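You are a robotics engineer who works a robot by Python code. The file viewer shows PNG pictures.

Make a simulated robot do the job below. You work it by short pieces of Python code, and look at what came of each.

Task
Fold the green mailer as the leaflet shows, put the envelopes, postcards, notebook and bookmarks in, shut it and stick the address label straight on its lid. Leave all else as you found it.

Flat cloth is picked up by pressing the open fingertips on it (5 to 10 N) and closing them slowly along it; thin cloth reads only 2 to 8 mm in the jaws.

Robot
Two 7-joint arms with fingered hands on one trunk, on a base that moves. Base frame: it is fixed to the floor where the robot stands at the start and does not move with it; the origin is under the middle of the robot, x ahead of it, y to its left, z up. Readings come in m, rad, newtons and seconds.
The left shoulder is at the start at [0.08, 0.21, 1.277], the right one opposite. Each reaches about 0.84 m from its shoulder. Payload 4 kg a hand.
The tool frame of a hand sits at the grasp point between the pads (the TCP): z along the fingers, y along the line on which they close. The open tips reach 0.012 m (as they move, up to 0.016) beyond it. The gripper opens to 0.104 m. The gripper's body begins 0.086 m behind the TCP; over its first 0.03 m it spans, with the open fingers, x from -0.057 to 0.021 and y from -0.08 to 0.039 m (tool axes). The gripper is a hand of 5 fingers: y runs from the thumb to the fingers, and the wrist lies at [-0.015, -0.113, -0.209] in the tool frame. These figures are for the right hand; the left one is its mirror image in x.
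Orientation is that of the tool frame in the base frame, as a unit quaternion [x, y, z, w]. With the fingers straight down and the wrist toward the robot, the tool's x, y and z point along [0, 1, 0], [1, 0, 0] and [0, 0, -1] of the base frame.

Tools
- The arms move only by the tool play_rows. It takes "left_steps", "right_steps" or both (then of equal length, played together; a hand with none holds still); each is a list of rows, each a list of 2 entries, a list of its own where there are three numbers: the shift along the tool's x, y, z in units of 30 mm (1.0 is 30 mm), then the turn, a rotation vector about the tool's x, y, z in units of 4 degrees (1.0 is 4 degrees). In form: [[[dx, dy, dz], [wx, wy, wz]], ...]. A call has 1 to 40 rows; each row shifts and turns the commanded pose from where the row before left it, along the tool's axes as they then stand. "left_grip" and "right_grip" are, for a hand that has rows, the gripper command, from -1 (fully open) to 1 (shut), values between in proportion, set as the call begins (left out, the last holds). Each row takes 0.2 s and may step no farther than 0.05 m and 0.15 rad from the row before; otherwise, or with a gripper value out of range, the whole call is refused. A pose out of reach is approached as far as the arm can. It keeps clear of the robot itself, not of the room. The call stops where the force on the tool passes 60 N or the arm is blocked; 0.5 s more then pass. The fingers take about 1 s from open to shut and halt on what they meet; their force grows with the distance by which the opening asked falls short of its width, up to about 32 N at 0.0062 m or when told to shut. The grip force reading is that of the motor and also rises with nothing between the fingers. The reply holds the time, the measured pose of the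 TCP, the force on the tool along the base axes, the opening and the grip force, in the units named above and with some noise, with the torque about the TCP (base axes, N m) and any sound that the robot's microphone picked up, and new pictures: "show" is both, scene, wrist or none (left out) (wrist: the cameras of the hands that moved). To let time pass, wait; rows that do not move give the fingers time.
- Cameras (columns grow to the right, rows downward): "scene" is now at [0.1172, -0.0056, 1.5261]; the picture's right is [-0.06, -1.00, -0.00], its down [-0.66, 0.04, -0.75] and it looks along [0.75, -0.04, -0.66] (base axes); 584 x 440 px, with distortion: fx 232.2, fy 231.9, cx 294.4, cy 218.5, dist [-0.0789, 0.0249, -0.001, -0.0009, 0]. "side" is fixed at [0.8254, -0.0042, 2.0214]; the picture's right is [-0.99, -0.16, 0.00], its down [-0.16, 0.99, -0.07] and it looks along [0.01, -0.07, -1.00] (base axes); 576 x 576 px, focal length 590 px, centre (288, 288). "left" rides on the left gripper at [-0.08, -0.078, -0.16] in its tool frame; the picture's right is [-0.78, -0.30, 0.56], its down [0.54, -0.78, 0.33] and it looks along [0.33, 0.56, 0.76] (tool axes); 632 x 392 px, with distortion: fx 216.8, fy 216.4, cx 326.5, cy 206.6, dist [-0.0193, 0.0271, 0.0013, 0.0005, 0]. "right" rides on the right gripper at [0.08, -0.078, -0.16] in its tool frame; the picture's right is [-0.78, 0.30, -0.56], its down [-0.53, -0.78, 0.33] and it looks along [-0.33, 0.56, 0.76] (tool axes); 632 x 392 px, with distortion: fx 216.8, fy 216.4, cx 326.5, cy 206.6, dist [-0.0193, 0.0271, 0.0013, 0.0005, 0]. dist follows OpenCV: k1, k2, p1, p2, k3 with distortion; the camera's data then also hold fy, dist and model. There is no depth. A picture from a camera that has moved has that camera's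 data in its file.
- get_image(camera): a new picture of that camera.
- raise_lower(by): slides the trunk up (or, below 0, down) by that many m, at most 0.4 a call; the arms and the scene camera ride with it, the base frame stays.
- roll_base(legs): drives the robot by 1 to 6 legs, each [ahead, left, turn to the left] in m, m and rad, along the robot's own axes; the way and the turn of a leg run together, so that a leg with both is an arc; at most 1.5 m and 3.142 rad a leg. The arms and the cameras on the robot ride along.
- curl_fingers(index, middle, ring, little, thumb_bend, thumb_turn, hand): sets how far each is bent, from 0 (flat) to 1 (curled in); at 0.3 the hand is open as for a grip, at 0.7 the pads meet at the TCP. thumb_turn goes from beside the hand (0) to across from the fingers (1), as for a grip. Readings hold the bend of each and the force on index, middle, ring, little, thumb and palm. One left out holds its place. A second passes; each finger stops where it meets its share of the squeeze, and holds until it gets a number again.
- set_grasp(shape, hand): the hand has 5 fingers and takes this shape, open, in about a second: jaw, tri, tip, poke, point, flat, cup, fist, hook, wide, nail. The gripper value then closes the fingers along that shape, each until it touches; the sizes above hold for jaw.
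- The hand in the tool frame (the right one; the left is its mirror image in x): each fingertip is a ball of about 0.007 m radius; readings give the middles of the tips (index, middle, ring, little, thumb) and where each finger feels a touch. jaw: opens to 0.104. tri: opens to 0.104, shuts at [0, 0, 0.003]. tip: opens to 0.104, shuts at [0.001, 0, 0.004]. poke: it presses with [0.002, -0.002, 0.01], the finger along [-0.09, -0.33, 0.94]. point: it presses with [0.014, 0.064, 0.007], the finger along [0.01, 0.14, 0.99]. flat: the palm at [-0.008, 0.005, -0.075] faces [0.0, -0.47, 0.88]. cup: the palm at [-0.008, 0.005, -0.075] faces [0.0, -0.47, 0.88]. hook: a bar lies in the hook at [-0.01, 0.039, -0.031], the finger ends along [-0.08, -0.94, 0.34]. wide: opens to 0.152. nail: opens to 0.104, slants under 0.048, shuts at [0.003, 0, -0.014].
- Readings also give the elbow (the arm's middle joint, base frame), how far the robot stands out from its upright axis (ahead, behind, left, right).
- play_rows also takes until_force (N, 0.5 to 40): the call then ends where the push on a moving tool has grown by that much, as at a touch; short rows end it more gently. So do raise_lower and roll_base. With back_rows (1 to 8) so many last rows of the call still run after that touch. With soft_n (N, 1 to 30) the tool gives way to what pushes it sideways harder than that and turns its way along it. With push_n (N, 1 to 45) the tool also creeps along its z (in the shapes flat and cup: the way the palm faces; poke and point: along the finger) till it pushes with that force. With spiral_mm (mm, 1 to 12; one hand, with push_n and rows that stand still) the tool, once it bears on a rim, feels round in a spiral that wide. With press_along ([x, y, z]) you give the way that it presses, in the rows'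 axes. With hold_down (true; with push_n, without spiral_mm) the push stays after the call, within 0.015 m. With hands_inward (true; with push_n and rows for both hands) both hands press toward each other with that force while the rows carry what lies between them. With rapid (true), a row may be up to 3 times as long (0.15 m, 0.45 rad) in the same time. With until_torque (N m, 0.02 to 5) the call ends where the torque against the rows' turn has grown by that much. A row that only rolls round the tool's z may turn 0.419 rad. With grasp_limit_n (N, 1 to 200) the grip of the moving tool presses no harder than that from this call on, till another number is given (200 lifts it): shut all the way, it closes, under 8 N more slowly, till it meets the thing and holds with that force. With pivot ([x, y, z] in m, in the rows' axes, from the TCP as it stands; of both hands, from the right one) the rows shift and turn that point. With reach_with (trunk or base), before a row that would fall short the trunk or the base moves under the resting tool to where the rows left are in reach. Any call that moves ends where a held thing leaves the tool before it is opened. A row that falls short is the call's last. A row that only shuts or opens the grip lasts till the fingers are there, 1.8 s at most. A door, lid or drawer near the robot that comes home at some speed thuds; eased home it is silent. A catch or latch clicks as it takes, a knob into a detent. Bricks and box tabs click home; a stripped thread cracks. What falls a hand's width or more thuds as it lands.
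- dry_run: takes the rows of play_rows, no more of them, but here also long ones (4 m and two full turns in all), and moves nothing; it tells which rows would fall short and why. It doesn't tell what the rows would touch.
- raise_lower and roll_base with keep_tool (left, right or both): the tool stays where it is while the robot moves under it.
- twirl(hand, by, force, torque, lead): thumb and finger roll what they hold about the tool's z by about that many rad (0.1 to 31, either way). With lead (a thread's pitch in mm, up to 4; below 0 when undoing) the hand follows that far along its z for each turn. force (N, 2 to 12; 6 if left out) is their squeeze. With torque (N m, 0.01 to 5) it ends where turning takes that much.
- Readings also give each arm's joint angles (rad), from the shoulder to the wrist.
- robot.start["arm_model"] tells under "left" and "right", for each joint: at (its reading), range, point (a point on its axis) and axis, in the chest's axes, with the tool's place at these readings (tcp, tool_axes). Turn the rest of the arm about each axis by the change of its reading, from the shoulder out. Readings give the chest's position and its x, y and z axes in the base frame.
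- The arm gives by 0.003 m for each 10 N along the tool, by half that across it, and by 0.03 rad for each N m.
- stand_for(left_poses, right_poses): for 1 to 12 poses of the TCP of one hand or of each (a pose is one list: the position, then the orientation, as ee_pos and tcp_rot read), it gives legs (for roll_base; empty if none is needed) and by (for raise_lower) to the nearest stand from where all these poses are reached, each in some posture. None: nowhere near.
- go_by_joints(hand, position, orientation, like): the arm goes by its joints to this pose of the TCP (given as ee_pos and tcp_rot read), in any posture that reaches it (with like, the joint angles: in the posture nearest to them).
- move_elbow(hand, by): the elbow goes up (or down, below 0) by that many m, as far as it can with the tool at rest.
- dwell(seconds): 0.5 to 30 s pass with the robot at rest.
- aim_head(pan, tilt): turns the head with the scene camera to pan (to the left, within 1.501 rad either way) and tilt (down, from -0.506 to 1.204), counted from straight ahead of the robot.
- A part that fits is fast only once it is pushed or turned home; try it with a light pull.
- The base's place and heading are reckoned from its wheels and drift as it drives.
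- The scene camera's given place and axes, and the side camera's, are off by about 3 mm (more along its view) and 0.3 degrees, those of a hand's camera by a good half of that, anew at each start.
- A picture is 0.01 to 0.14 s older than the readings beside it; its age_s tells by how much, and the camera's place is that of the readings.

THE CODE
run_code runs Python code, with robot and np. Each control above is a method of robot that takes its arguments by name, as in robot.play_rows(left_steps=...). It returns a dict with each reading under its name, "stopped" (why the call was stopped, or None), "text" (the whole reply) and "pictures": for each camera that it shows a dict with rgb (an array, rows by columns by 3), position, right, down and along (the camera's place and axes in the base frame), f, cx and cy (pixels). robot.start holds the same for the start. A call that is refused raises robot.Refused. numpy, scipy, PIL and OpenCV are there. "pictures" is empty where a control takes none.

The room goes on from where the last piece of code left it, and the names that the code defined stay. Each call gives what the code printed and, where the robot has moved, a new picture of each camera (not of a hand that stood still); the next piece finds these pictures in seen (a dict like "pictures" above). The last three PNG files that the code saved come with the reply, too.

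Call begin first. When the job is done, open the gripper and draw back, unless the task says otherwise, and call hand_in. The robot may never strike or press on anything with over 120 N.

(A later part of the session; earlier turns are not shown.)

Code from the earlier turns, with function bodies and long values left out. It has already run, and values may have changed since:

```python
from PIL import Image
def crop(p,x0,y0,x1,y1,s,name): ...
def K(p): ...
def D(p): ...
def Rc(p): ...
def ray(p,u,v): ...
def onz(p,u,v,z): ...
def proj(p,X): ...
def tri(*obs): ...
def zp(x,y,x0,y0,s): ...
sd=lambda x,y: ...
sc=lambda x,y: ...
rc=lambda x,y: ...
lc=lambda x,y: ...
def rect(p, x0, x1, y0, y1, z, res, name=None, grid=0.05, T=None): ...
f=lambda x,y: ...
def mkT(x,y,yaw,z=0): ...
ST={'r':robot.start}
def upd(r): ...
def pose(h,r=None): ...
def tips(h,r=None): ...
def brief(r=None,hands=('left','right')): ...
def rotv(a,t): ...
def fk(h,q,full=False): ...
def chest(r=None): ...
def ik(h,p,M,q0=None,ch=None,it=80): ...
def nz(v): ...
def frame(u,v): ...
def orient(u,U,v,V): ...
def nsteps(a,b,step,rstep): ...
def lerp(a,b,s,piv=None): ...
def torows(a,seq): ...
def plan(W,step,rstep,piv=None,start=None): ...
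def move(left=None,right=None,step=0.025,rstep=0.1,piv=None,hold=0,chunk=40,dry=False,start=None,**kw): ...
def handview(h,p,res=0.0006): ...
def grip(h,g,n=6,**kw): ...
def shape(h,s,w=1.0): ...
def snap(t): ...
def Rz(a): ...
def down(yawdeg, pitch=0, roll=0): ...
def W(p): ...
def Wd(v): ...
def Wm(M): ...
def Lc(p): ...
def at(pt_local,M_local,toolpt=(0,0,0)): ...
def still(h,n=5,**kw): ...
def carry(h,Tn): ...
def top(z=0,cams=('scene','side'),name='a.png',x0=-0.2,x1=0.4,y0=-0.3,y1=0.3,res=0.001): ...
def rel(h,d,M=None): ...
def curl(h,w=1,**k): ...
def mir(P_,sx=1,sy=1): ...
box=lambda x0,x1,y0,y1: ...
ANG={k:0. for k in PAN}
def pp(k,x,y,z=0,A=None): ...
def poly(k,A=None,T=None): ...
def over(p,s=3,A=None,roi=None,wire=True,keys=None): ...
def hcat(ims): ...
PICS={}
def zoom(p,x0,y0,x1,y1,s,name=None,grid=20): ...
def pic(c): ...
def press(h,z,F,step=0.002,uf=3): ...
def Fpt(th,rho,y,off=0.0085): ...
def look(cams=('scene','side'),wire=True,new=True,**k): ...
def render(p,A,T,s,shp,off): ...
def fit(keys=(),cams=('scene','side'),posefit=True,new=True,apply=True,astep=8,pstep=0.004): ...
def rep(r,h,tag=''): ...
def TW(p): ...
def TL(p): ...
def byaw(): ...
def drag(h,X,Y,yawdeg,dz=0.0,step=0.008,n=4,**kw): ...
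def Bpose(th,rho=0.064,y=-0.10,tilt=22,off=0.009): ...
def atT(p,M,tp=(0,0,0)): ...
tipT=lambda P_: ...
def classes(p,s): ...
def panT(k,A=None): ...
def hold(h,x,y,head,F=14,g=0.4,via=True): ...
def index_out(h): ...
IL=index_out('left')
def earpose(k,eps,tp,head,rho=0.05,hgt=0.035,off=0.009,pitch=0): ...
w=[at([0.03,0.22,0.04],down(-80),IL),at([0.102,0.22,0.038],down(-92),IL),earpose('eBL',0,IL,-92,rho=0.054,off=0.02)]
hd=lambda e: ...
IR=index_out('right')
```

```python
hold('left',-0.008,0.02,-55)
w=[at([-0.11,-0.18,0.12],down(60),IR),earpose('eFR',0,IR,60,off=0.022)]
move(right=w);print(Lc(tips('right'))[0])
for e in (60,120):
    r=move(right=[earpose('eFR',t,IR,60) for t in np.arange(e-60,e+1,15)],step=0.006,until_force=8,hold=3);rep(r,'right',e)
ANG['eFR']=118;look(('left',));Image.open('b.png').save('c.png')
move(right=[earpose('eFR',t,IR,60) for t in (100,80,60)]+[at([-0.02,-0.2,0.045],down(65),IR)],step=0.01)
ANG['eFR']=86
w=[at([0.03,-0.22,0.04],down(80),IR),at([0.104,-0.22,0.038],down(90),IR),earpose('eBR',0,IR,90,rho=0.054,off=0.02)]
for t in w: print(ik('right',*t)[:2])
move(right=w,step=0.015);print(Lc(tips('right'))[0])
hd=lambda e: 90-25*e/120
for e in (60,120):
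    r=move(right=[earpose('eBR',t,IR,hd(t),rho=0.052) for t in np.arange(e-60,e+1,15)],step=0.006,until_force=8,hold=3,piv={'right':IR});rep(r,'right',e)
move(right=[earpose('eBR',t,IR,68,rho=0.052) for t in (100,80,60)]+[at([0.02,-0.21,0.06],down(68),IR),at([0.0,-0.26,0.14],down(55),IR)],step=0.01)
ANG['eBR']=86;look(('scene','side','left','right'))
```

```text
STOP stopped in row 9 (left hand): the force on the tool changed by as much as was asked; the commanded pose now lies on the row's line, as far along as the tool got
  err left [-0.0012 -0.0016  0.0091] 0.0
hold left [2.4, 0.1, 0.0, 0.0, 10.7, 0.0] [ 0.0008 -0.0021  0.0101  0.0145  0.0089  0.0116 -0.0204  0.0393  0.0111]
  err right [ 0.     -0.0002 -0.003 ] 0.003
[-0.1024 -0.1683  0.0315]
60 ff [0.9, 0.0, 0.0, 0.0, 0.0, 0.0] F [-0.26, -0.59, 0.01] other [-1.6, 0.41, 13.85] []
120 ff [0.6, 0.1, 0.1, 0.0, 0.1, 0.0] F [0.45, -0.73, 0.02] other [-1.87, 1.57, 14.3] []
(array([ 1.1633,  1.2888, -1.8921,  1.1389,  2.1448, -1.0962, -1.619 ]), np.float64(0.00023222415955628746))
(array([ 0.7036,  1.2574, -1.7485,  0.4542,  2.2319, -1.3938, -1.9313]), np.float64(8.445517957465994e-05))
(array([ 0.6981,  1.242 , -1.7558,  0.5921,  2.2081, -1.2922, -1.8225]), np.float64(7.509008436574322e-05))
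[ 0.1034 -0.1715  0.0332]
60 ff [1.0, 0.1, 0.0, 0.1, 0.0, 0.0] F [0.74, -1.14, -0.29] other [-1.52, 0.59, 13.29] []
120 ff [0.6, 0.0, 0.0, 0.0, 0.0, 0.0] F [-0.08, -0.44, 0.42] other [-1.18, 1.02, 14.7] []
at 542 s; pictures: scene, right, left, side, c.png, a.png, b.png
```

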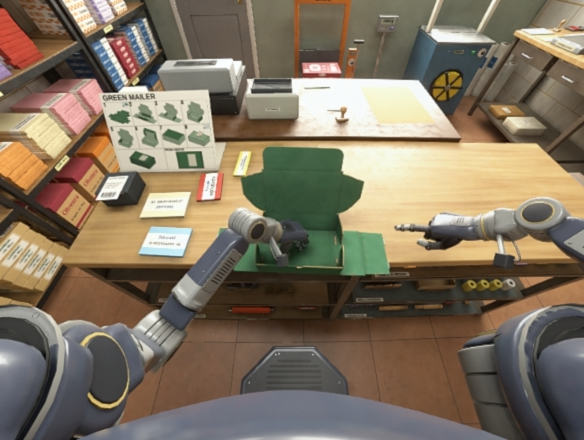

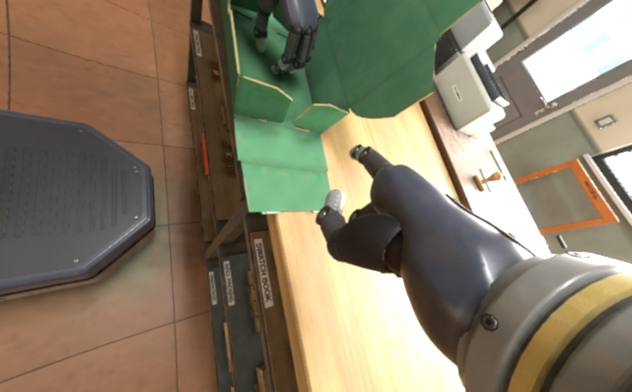

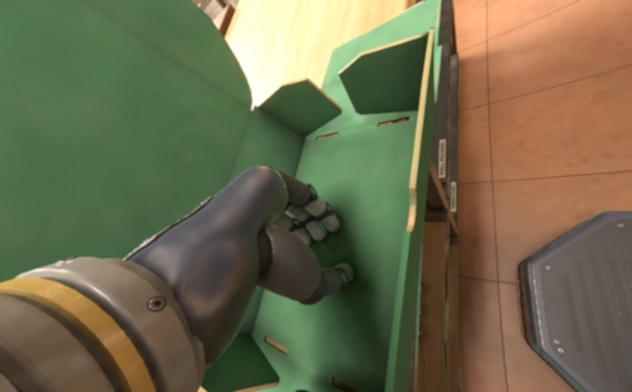

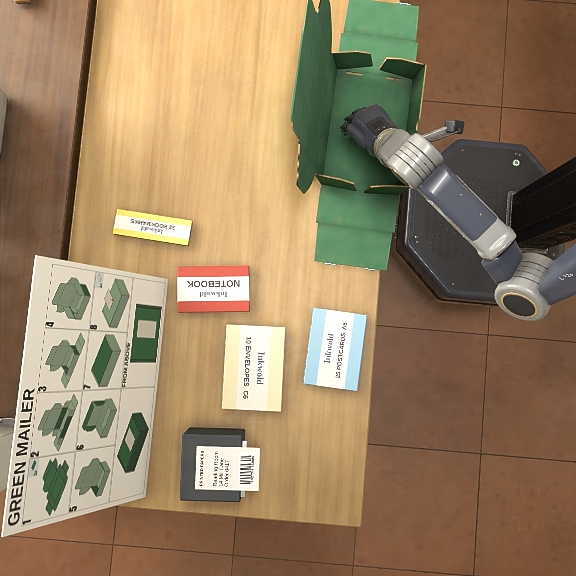

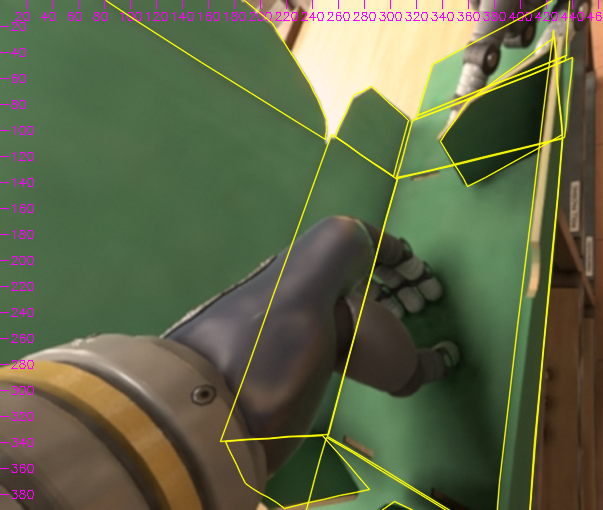

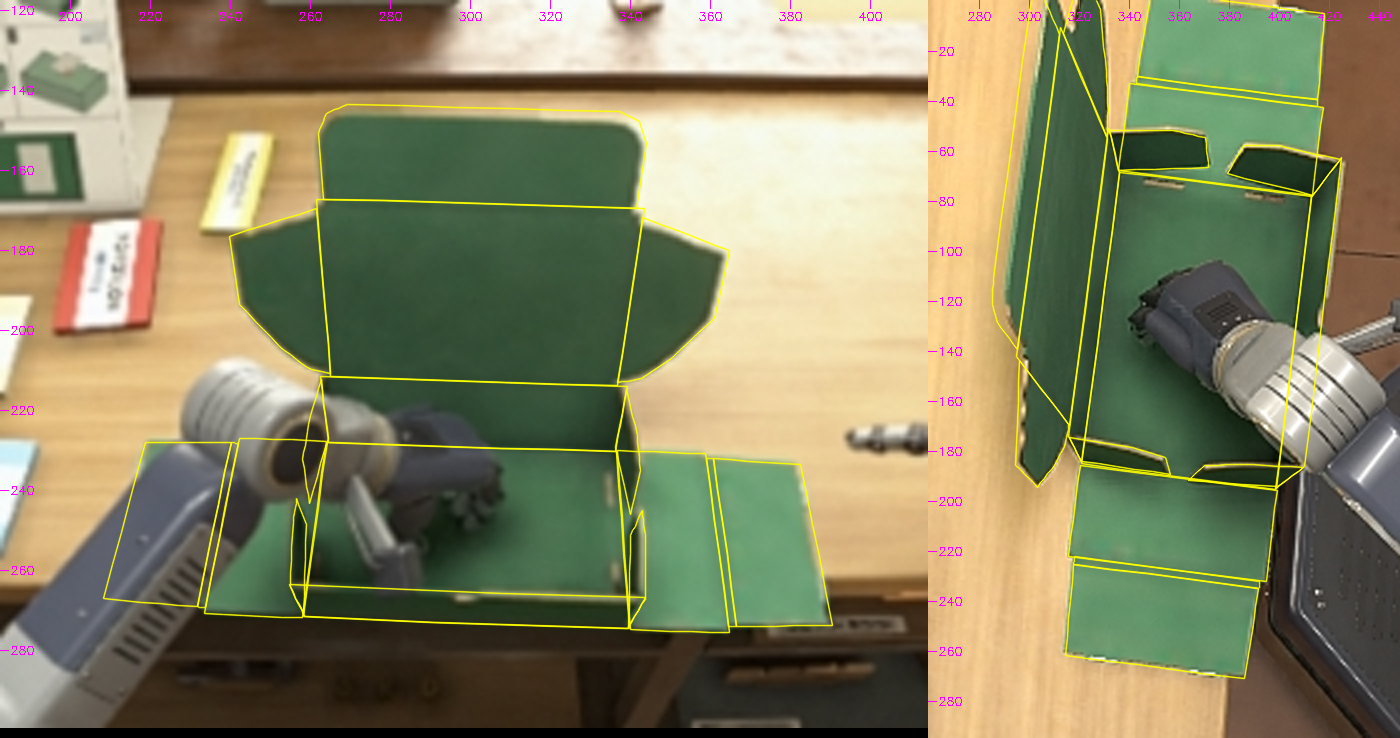

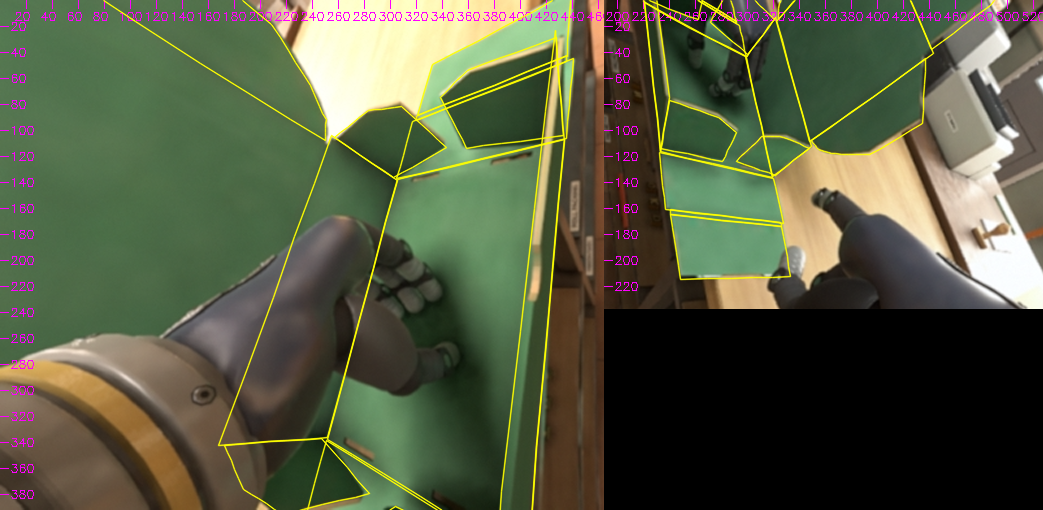

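```python
ANG['tuck']=6;ANG['B']=80
def sidepose(s,th,tp,rho=0.058,x=-0.056,off=0.009,head=15,pitch=30):
    sy=1 if s=='L' else -1
    return at(pp('o'+s,x,sy*(0.122+rho),-off,{'o'+s:th}),down(-sy*head,pitch),tp)
w=[at([-0.10,-0.22,0.10],down(25,20),IR),at([-0.12,-0.19,0.03],down(15,30),IR),at([-0.12,-0.18,-0.028],down(15,30),IR),sidepose('R',0,IR,off=0.026)]
move(right=w,dry=True)
move(right=w[:3],piv={'right':IR});print(Lc(tips('right'))[0]);move(right=w[3],step=0.008,until_force=4);print(Lc(tips('right'))[0],TL(tips('right'))[0])
for th in (20,45,70):
    r=move(right=[sidepose('R',t,IR) for t in (th-20,th-10,th)],step=0.005,until_force=8,hold=3);rep(r,'right',th)
ANG['oR']=68;look(('scene','side','left','right'));brief()
```

```text
every row is in reach
right fingertips at the last pose, as now bent (base frame): [[0.676, -0.608, 0.837], [0.581, -0.658, 0.813], [0.58, -0.675, 0.817], [0.581, -0.687, 0.82], [0.619, -0.619, 0.806]]
  err right [-0.0044 -0.0017 -0.0026] 0.005
[-0.1241 -0.1814 -0.0294]
  err right [ 0.0026 -0.0003  0.0023] 0.006
[-0.053  -0.1802 -0.0226] [-0.0142 -0.1753 -0.0206]
20 ff [1.9, 0.1, 0.0, 0.1, 0.0, 0.1] F [-0.16, -0.48, -2.22] other [0.72, -0.94, 13.94] []
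45 ff [1.6, 0.1, 0.0, 0.1, 0.0, 0.0] F [0.07, -1.37, -1.41] other [0.33, -0.71, 14.44] []
  err right [-0.0018 -0.0025 -0.0002] 0.004
70 ff [1.2, 0.1, 0.0, 0.1, 0.0, 0.0] F [0.27, -1.65, -0.67] other [0.32, -0.18, 14.7] []
t 559.5 stopped: None base [0.2788, -0.4307, 0.066] chest z 1.2776
  left pos [0.7206, -0.4056, 0.876] F [0.6, -0.2, 14.4] ff [1.8, 0.1, 0.1, 0.0, 12.9, 0.1] w 0.0316 q [0.527, 0.405, -1.11, 1.625, 0.604, -1.194, -0.38]
  right pos [0.6101, -0.6099, 0.8454] F [0.1, -1.4, -0.7] ff [1.2, 0.1, 0.0, 0.1, 0.0, 0.0] w 0.0465 q [1.506, -0.792, -0.157, 1.906, 1.089, -1.396, -1.984]
  >> left_mean force: [0.32, -0.18, 14.7]
  >> left_still pressing with: 14
  >> left_touch: [[-0.0099, 0.0243, 0.0117], -, -, -, [-0.0035, -0.0258, 0.0119]]
  >> right_mean force: [0.27, -1.65, -0.67]
  >> right_touch: [[0.0109, 0.0933, -0.0245], -, -, -, -]
  >> right joints allow a turn about the tool's z of: [0.873, -2.618]
at 560 s; pictures: scene, right, side, a.png, b.png
```

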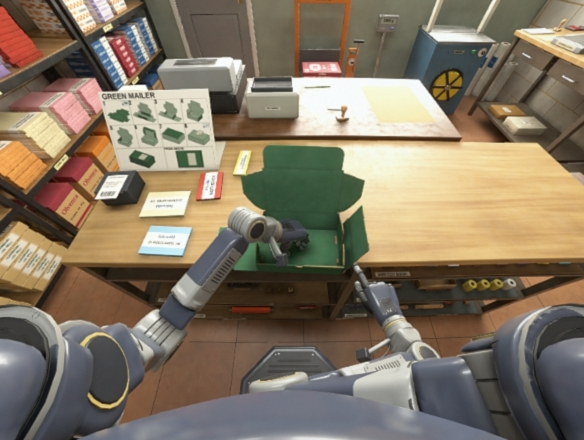

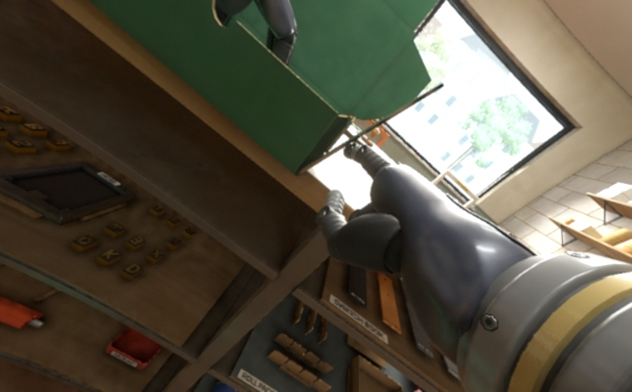

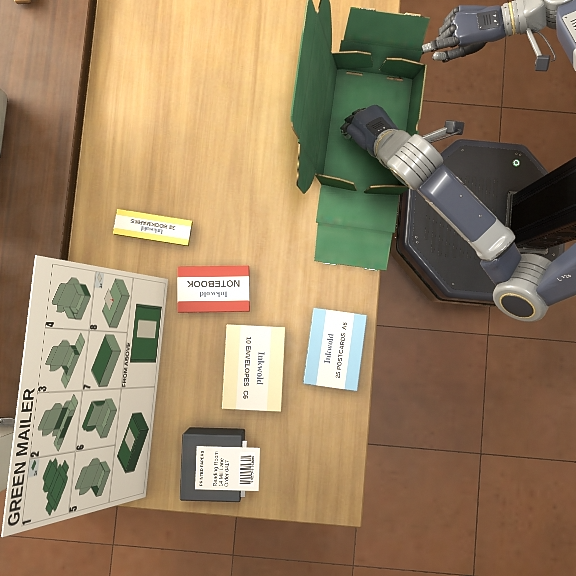

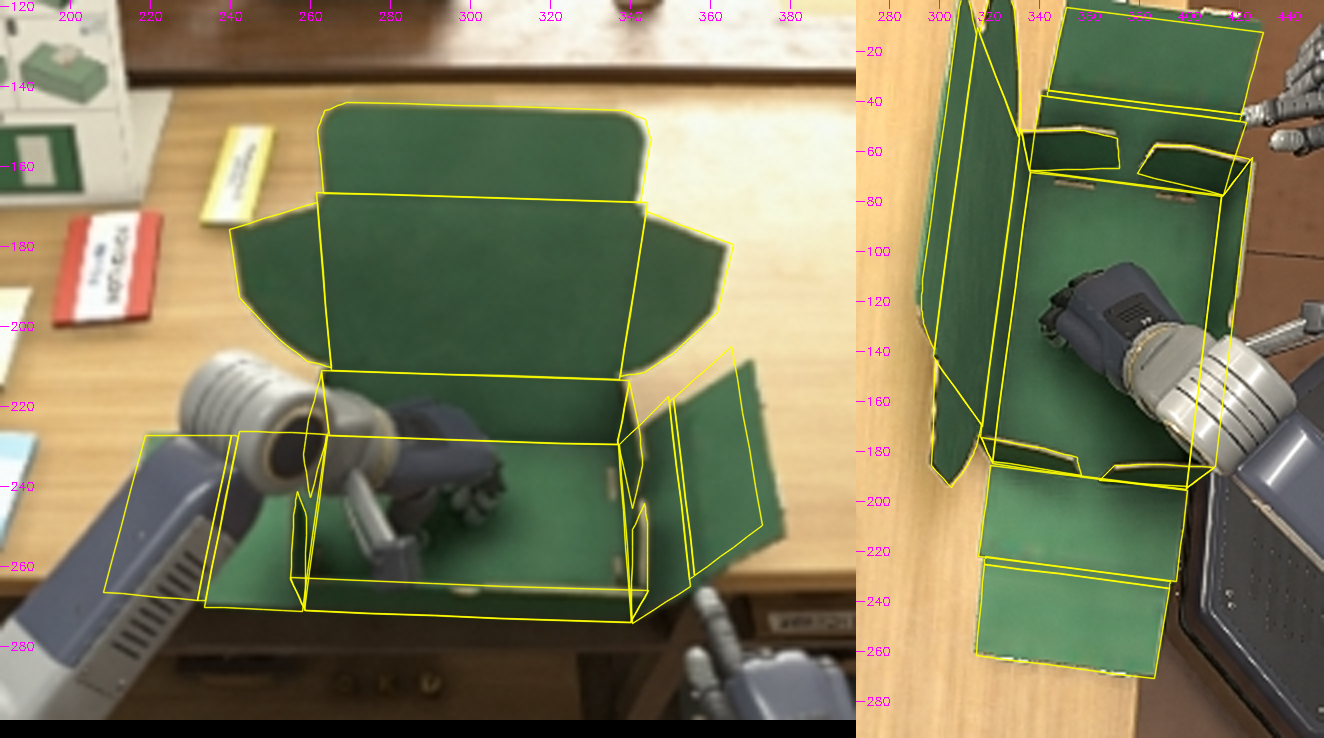

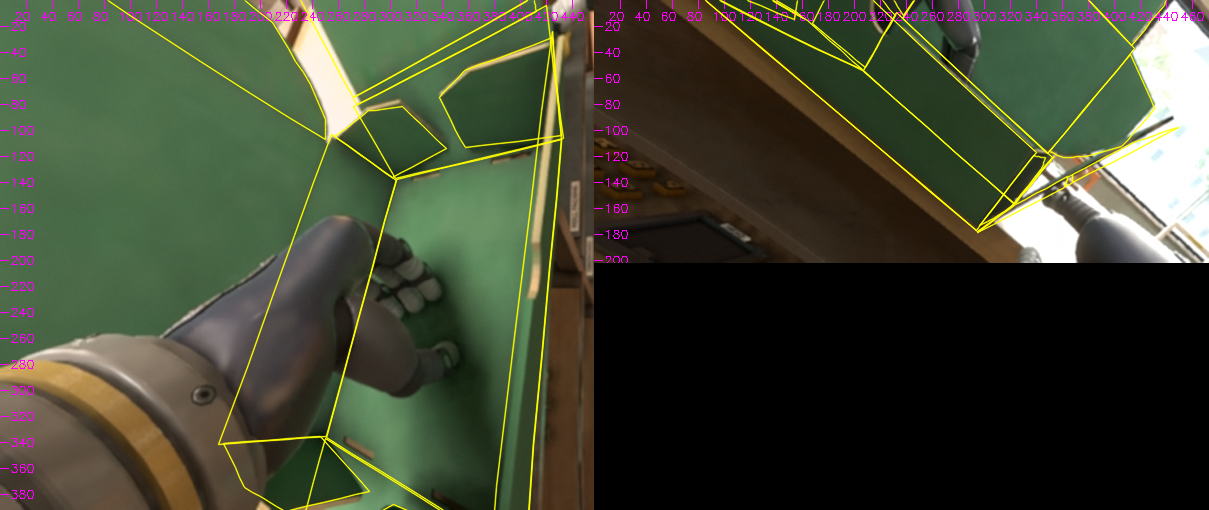

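```python
print(TL(ST['r']['right_elbow']))
for th in (82,92):
    r=move(right=[sidepose('R',t,IR,x=-0.05) for t in (th-5,th)],step=0.004,until_force=8,hold=3);rep(r,'right',th)
ANG['oR']=90;ANG['sR']=-4;ANG['iR']=-4;look(('left',));Image.open('b.png').save('c.png')
move(right=[sidepose('R',t,IR,x=-0.05) for t in (75,55,40)]+[at([-0.07,-0.27,0.08],down(25,15),IR)],step=0.015,piv={'right':IR})
tg=at([-0.03,-0.33,0.13],down(60,10));move(right=tg);brief();print(TL(ST['r']['right_elbow']))
shape('right','jaw',0.5)
ANG['oR']=62;fit(['oR','iR'],astep=4,posefit=False);look()
```

```text
[-0.3388  0.0413  0.2214]
82 ff [2.2, 0.1, 0.0, 0.0, 0.0, 0.0] F [0.05, -1.52, -0.09] other [0.39, -0.87, 13.94] []
92 ff [1.4, 0.0, 0.0, 0.1, 0.1, 0.0] F [0.21, -2.42, 0.49] other [0.3, 0.03, 13.79] []
t 569.9 stopped: None base [0.2788, -0.4307, 0.066] chest z 1.2784
  left pos [0.7206, -0.4053, 0.876] F [-2.0, 1.8, 12.9] ff [2.2, 0.1, 0.1, 0.0, 10.7, 0.0] w 0.0313 q [0.531, 0.401, -1.11, 1.627, 0.602, -1.197, -0.384]
  right pos [0.7079, -0.7553, 0.994] F [-0.7, -0.7, 0.1] ff [0.0, 0.0, 0.0, 0.0, 0.1, 0.1] w 0.0508 q [1.178, 0.567, -0.511, 1.602, 1.197, -1.93, -1.187]
  >> left_still pressing with: 14
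  >> left_touch: [[-0.0096, 0.0232, 0.0121], -, -, -, [-0.0041, -0.0272, 0.0114]]
  >> right joints allow a turn about the tool's z of: [2.269, -2.269]
[-0.2761 -0.3259  0.1563]
fit d [0. 0.] yaw 1.49 {'oR': 66.0, 'iR': -6.0} cost 33675
at 573 s; pictures: scene, right, side, b.png, c.png, a.png
```

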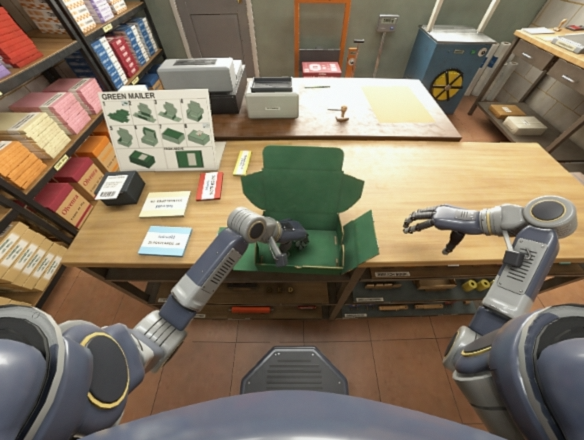

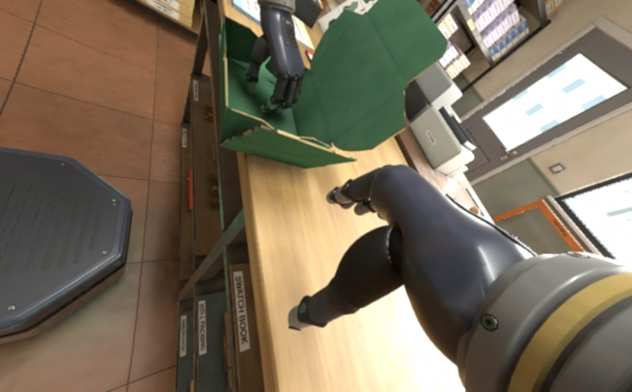

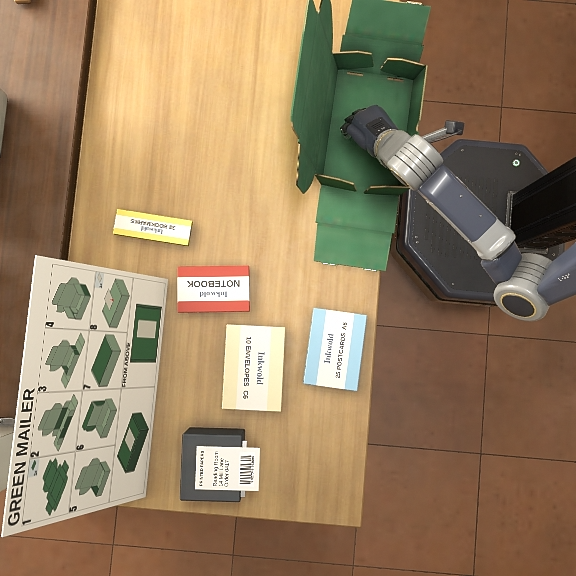

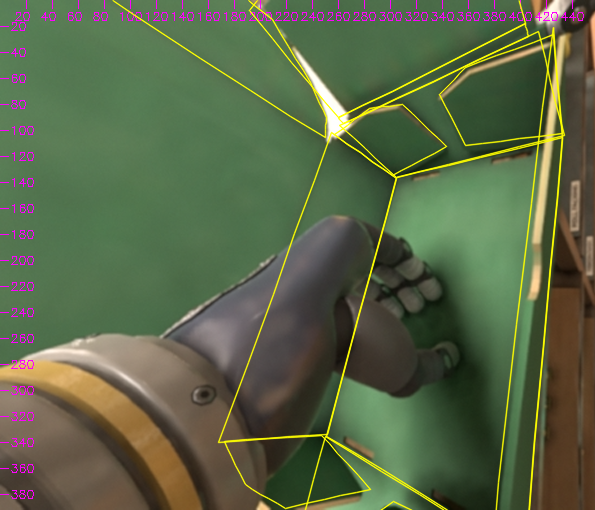

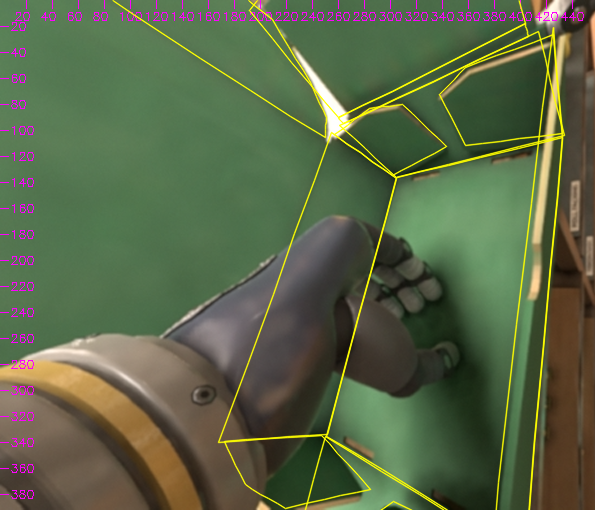

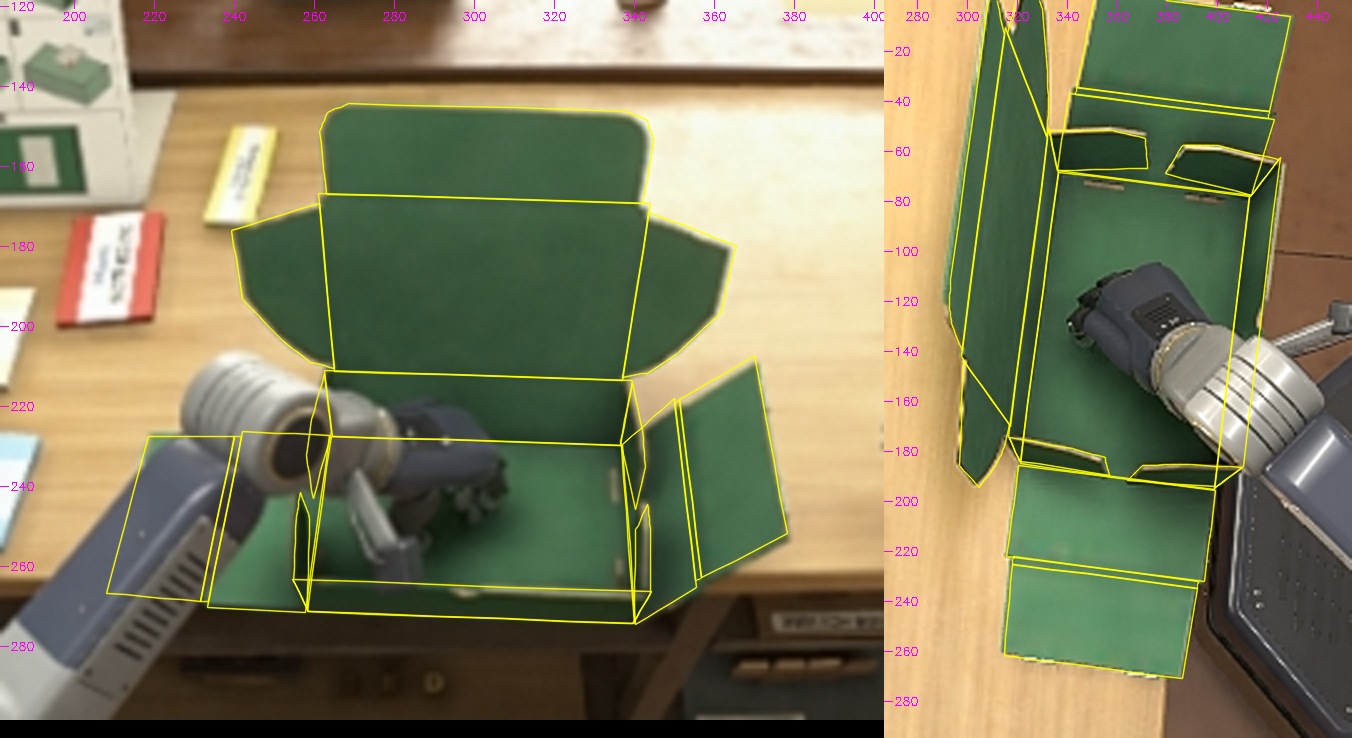

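```python
move(left=rel('left',[0,0,0.025]))
hold('left',-0.005,0.048,-55,via=False)
def gval(d): return float(np.clip(1-2*(d-0.016)/0.104,-1,1))
grip('right',gval(0.074),5);ft=np.array(ST['r']['right_fingertips']);print(ft)
def rollpose(s,psi,pitch,tp,rho=0.055,x=0.004,off=0.009,o=90):
    sy=1 if s=='L' else -1
    P_=pp('i'+s,x,sy*(0.202+rho),-off,{'o'+s:o,'s'+s:psi/2,'i'+s:psi/2})
    return at(P_,down(-sy*90,pitch),tp)
RM=ft[1]
w=[rollpose('R',-8,20,RM,o=60,off=0.03)]+[rollpose('R',0,20,RM,o=o) for o in (65,75,85)]+[rollpose('R',p,20,RM) for p in (15,30,45,60,75,90)]
move(right=w,dry=True)
for t in (w[0],w[4],w[-1]): print(ik('right',*t)[:2])
move(right=w[0],piv={'right':RM});print(Lc(tips('right')))
r=move(right=w[1:6],step=0.006,until_force=8,hold=3);rep(r,'right',30)
ANG.update(oR=90,sR=15,iR=15);look(('scene','side','left','right'))
```

```text
err left [-0.0022  0.0001 -0.006 ] 0.007
STOP stopped in row 9 (left hand): the force on the tool changed by as much as was asked; the commanded pose now lies on the row's line, as far along as the tool got
  err left [0.0013 0.0013 0.0089] 0.002
hold left [2.6, 0.1, 0.0, 0.0, 11.7, 0.0] [ 0.0059  0.0266  0.0096  0.0188  0.037   0.0097 -0.0169  0.0677  0.0105]
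[[ 0.006   0.0351  0.0035]
 [-0.0113  0.036   0.0039]
 [-0.0267  0.0369 -0.0001]
 [-0.0428  0.037  -0.0121]
 [-0.0003 -0.0373  0.0031]]
every row is in reach
right fingertips at the last pose, as now bent (base frame): [[0.718, -0.49, 0.948], [0.735, -0.488, 0.949], [0.751, -0.488, 0.953], [0.767, -0.491, 0.964], [0.725, -0.557, 0.925]]
(array([ 0.9601,  0.6479, -0.6149,  1.2243,  1.3873, -1.9557, -1.5842]), np.float64(0.00014653898382463202))
(array([ 0.8097,  0.5721, -0.6389,  1.4996,  1.4033, -1.8352, -1.2793]), np.float64(0.0001309112329290086))
(array([ 0.7492,  0.4722, -0.7243,  1.4742,  1.319 , -1.6765, -1.3321]), np.float64(1.7940045488094158e-05))
[[-0.0129 -0.2193  0.0941]
 [ 0.004  -0.2184  0.0941]
 [ 0.0194 -0.219   0.0982]
 [ 0.0354 -0.2231  0.1096]
 [-0.0074 -0.2876  0.07  ]]
30 ff [0.1, 1.3, 0.0, 0.0, 0.1, 0.0] F [0.36, -1.31, 0.31] other [-0.93, 1.27, 15.16] []
at 592 s; pictures: scene, right, left, side, a.png, b.png
```

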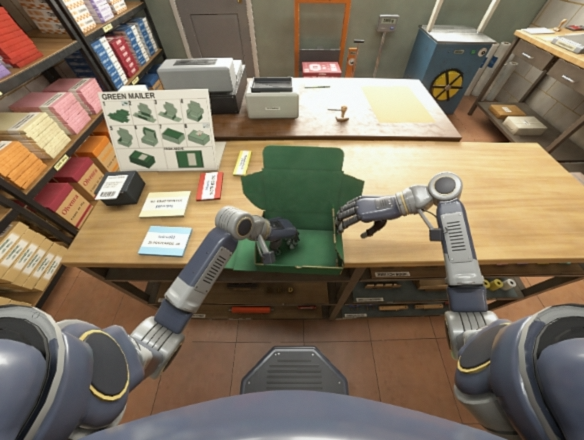

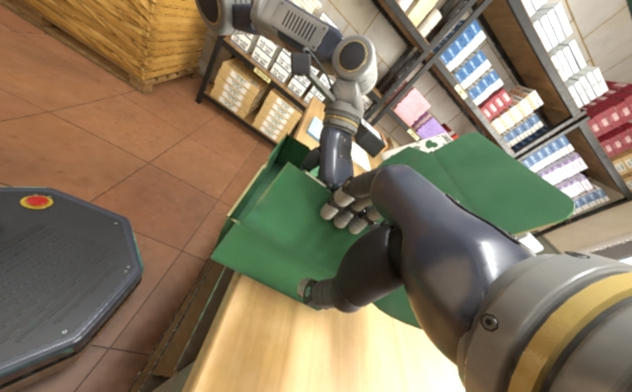

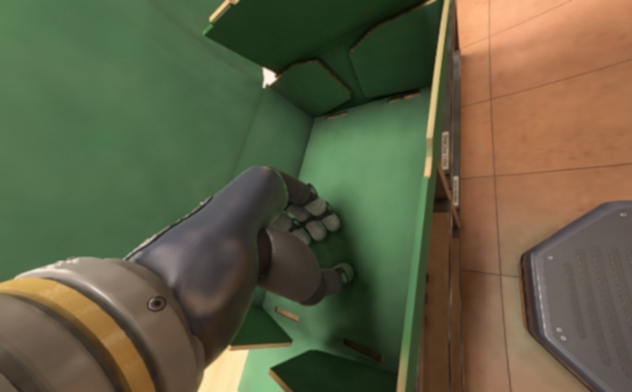

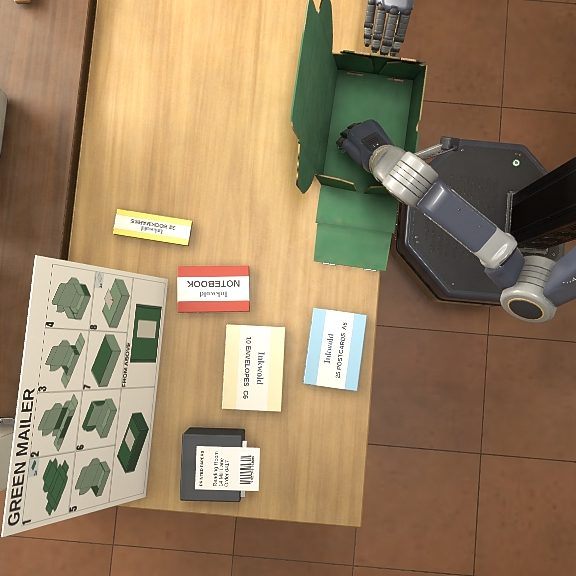

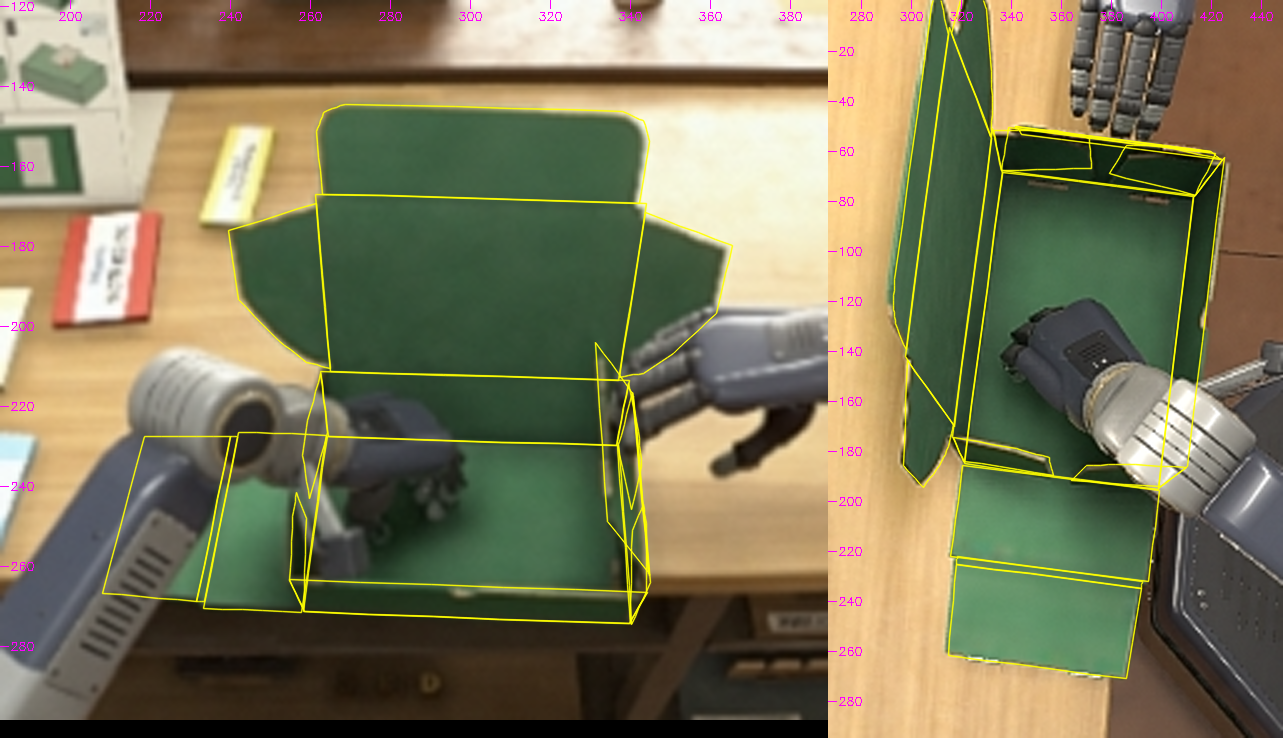

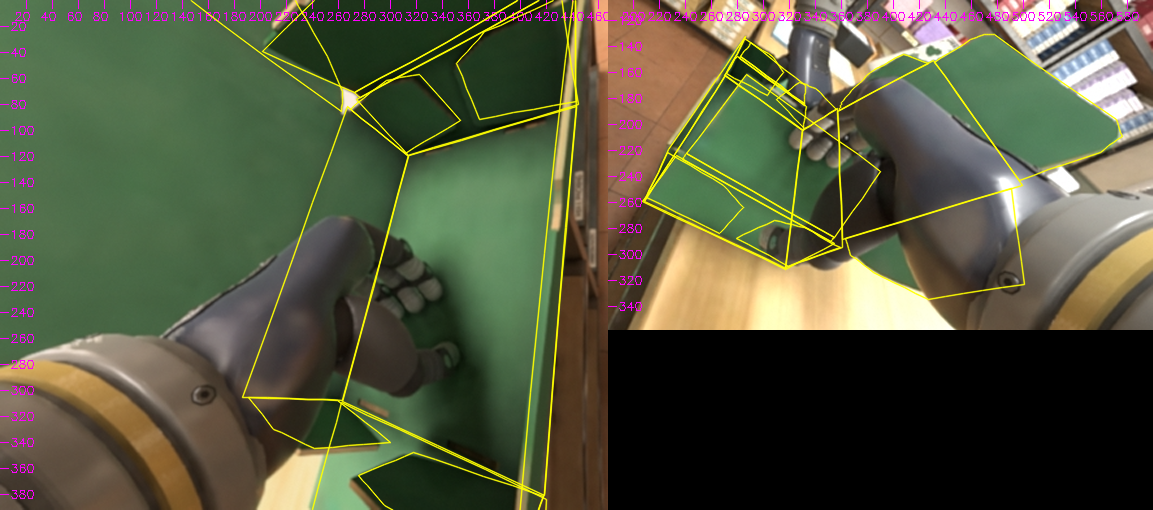

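```python
for a in ((45,60),(75,90)):
    r=move(right=[rollpose('R',p,20,RM,rho=0.055-0.003*p/90) for p in a],step=0.005,until_force=8,hold=3);rep(r,'right',a[-1])
print(Lc(tips('right')))
ANG.update(oR=90,sR=45,iR=45,eFR=90,eBR=90);look(('scene','side','left','right'))
zoom(PICS['left'],200,0,480,200,4,'c.png');
```

```text
60 ff [1.9, 0.0, 0.0, 0.0, 0.1, 0.0] F [-0.79, -1.62, 1.7] other [-0.14, 1.19, 14.29] []
90 ff [0.0, 3.3, 0.0, 0.1, 0.1, 0.0] F [-0.11, -1.63, 3.2] other [-0.82, 2.31, 13.65] []
[[-0.0107 -0.0655  0.088 ]
 [ 0.0053 -0.0659  0.0882]
 [ 0.0207 -0.0665  0.0923]
 [ 0.0368 -0.0706  0.1037]
 [-0.006  -0.1349  0.0636]]
at 597 s; pictures: scene, right, side, a.png, b.png, c.png
```

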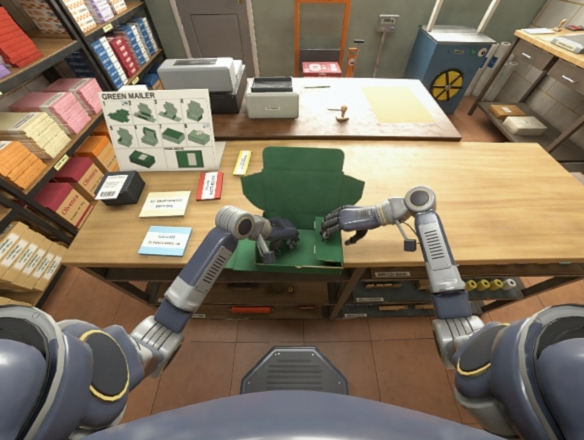

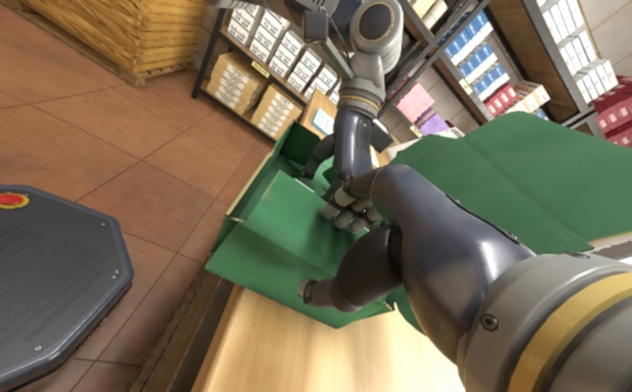

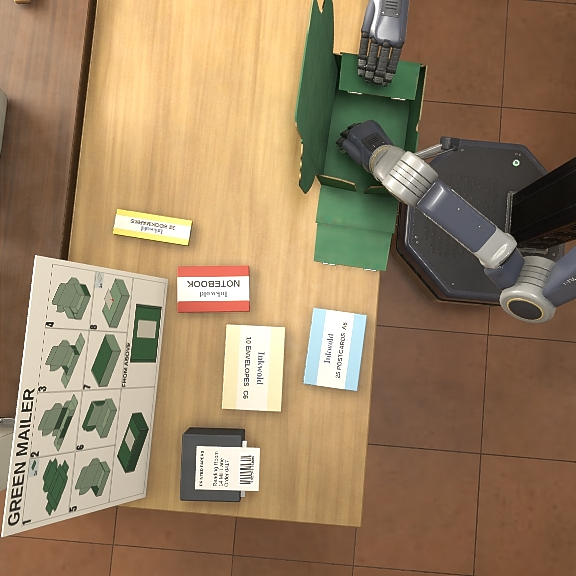

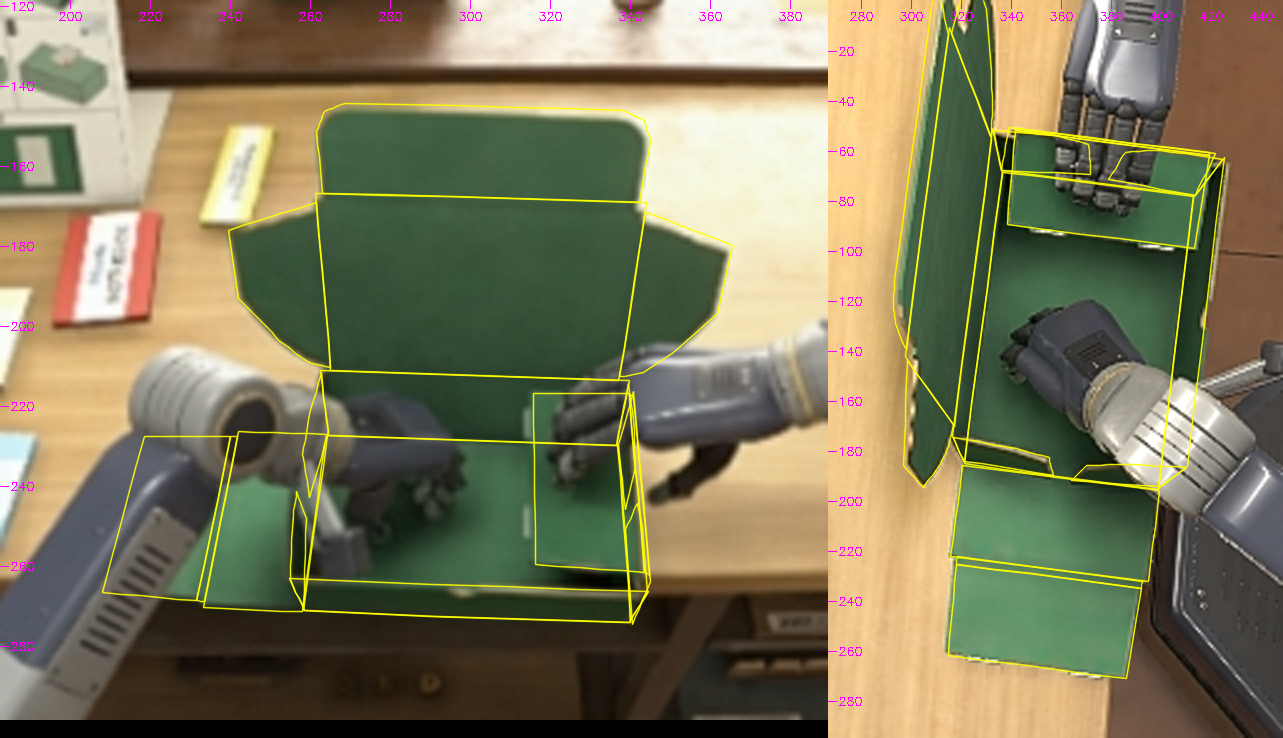

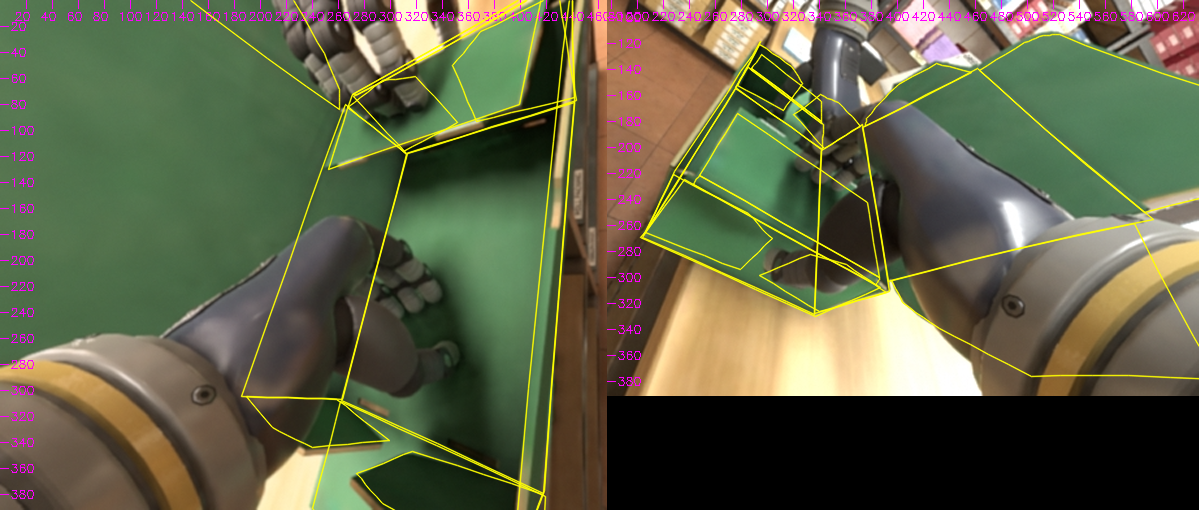

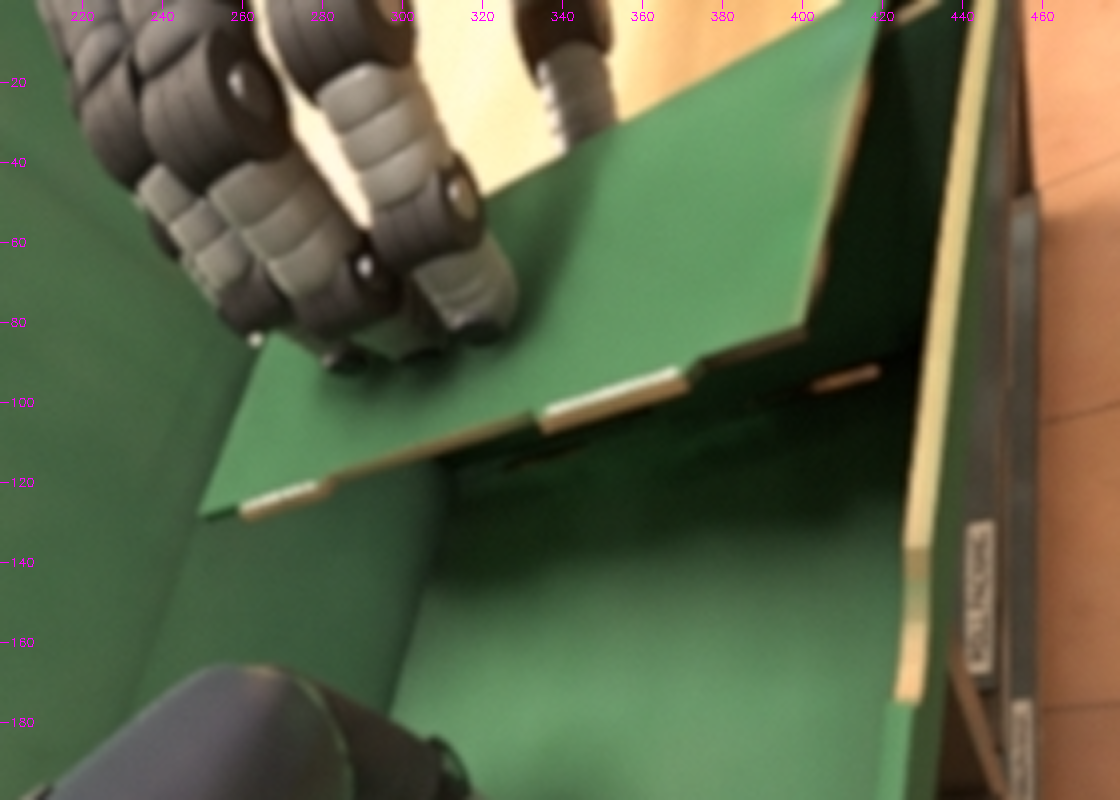

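```python
def rollstep(h,psi,zt,rho=0.052,yt=0.133,lim=12,x=0.004):
    s='L' if h=='left' else 'R';sy=1 if s=='L' else -1
    Pf=pp('i'+s,x,sy*(0.202+rho),-0.009,{'o'+s:90,'s'+s:psi/2,'i'+s:psi/2})
    dy=yt-sy*Pf[1];dz=Pf[2]-zt;d=np.hypot(dy,dz);pitch=np.degrees(np.arctan2(dz,dy))
    tp=np.array([sy*0.011,d/2,0.004])
    r=move(**{h:at(Pf,down(-sy*90,pitch),tp),h+'_grip':gval(d+0.001)},step=0.003,rstep=0.04,hold=3,grasp_limit_n=lim)
    rep(r,h,'psi %d d %.3f pitch %.0f'%(psi,d,pitch));print('   ',Lc(tips(h))[[1,4]].ravel());return r
rollstep('right',105,0.054)
rollstep('right',120,0.045)
rollstep('right',135,0.037)
ANG.update(oR=90,sR=67,iR=67);look(('scene','side','left','right'))
zoom(PICS['left'],200,0,480,200,4,'c.png');
```

```text
psi 105 d 0.071 pitch 15 ff [0.1, 3.4, 0.1, 0.0, 0.0, 0.1] F [0.89, -0.19, 3.78] other [-1.11, 1.56, 13.87] []
    [ 0.003  -0.0635  0.0743 -0.0083 -0.1331  0.0558]
  err right [-0.0001  0.0012  0.0029] 0.019
psi 120 d 0.067 pitch 12 ff [0.5, 10.1, 0.0, 0.0, 0.1, 0.1] F [-1.83, 0.83, 11.66] other [0.67, 0.19, 13.37] []
    [ 0.0042 -0.0658  0.0622 -0.0071 -0.1324  0.0477]
  err right [-0.0004  0.0035  0.009 ] 0.025
psi 135 d 0.060 pitch 8 ff [12.5, 12.4, 3.7, 0.0, 0.9, 0.0] F [-1.25, 3.16, 31.34] other [1.64, -1.11, 14.13] []
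    [ 0.0035 -0.0631  0.0581 -0.0074 -0.1278  0.0481]
at 602 s; pictures: scene, right, side, a.png, b.png, c.png
```

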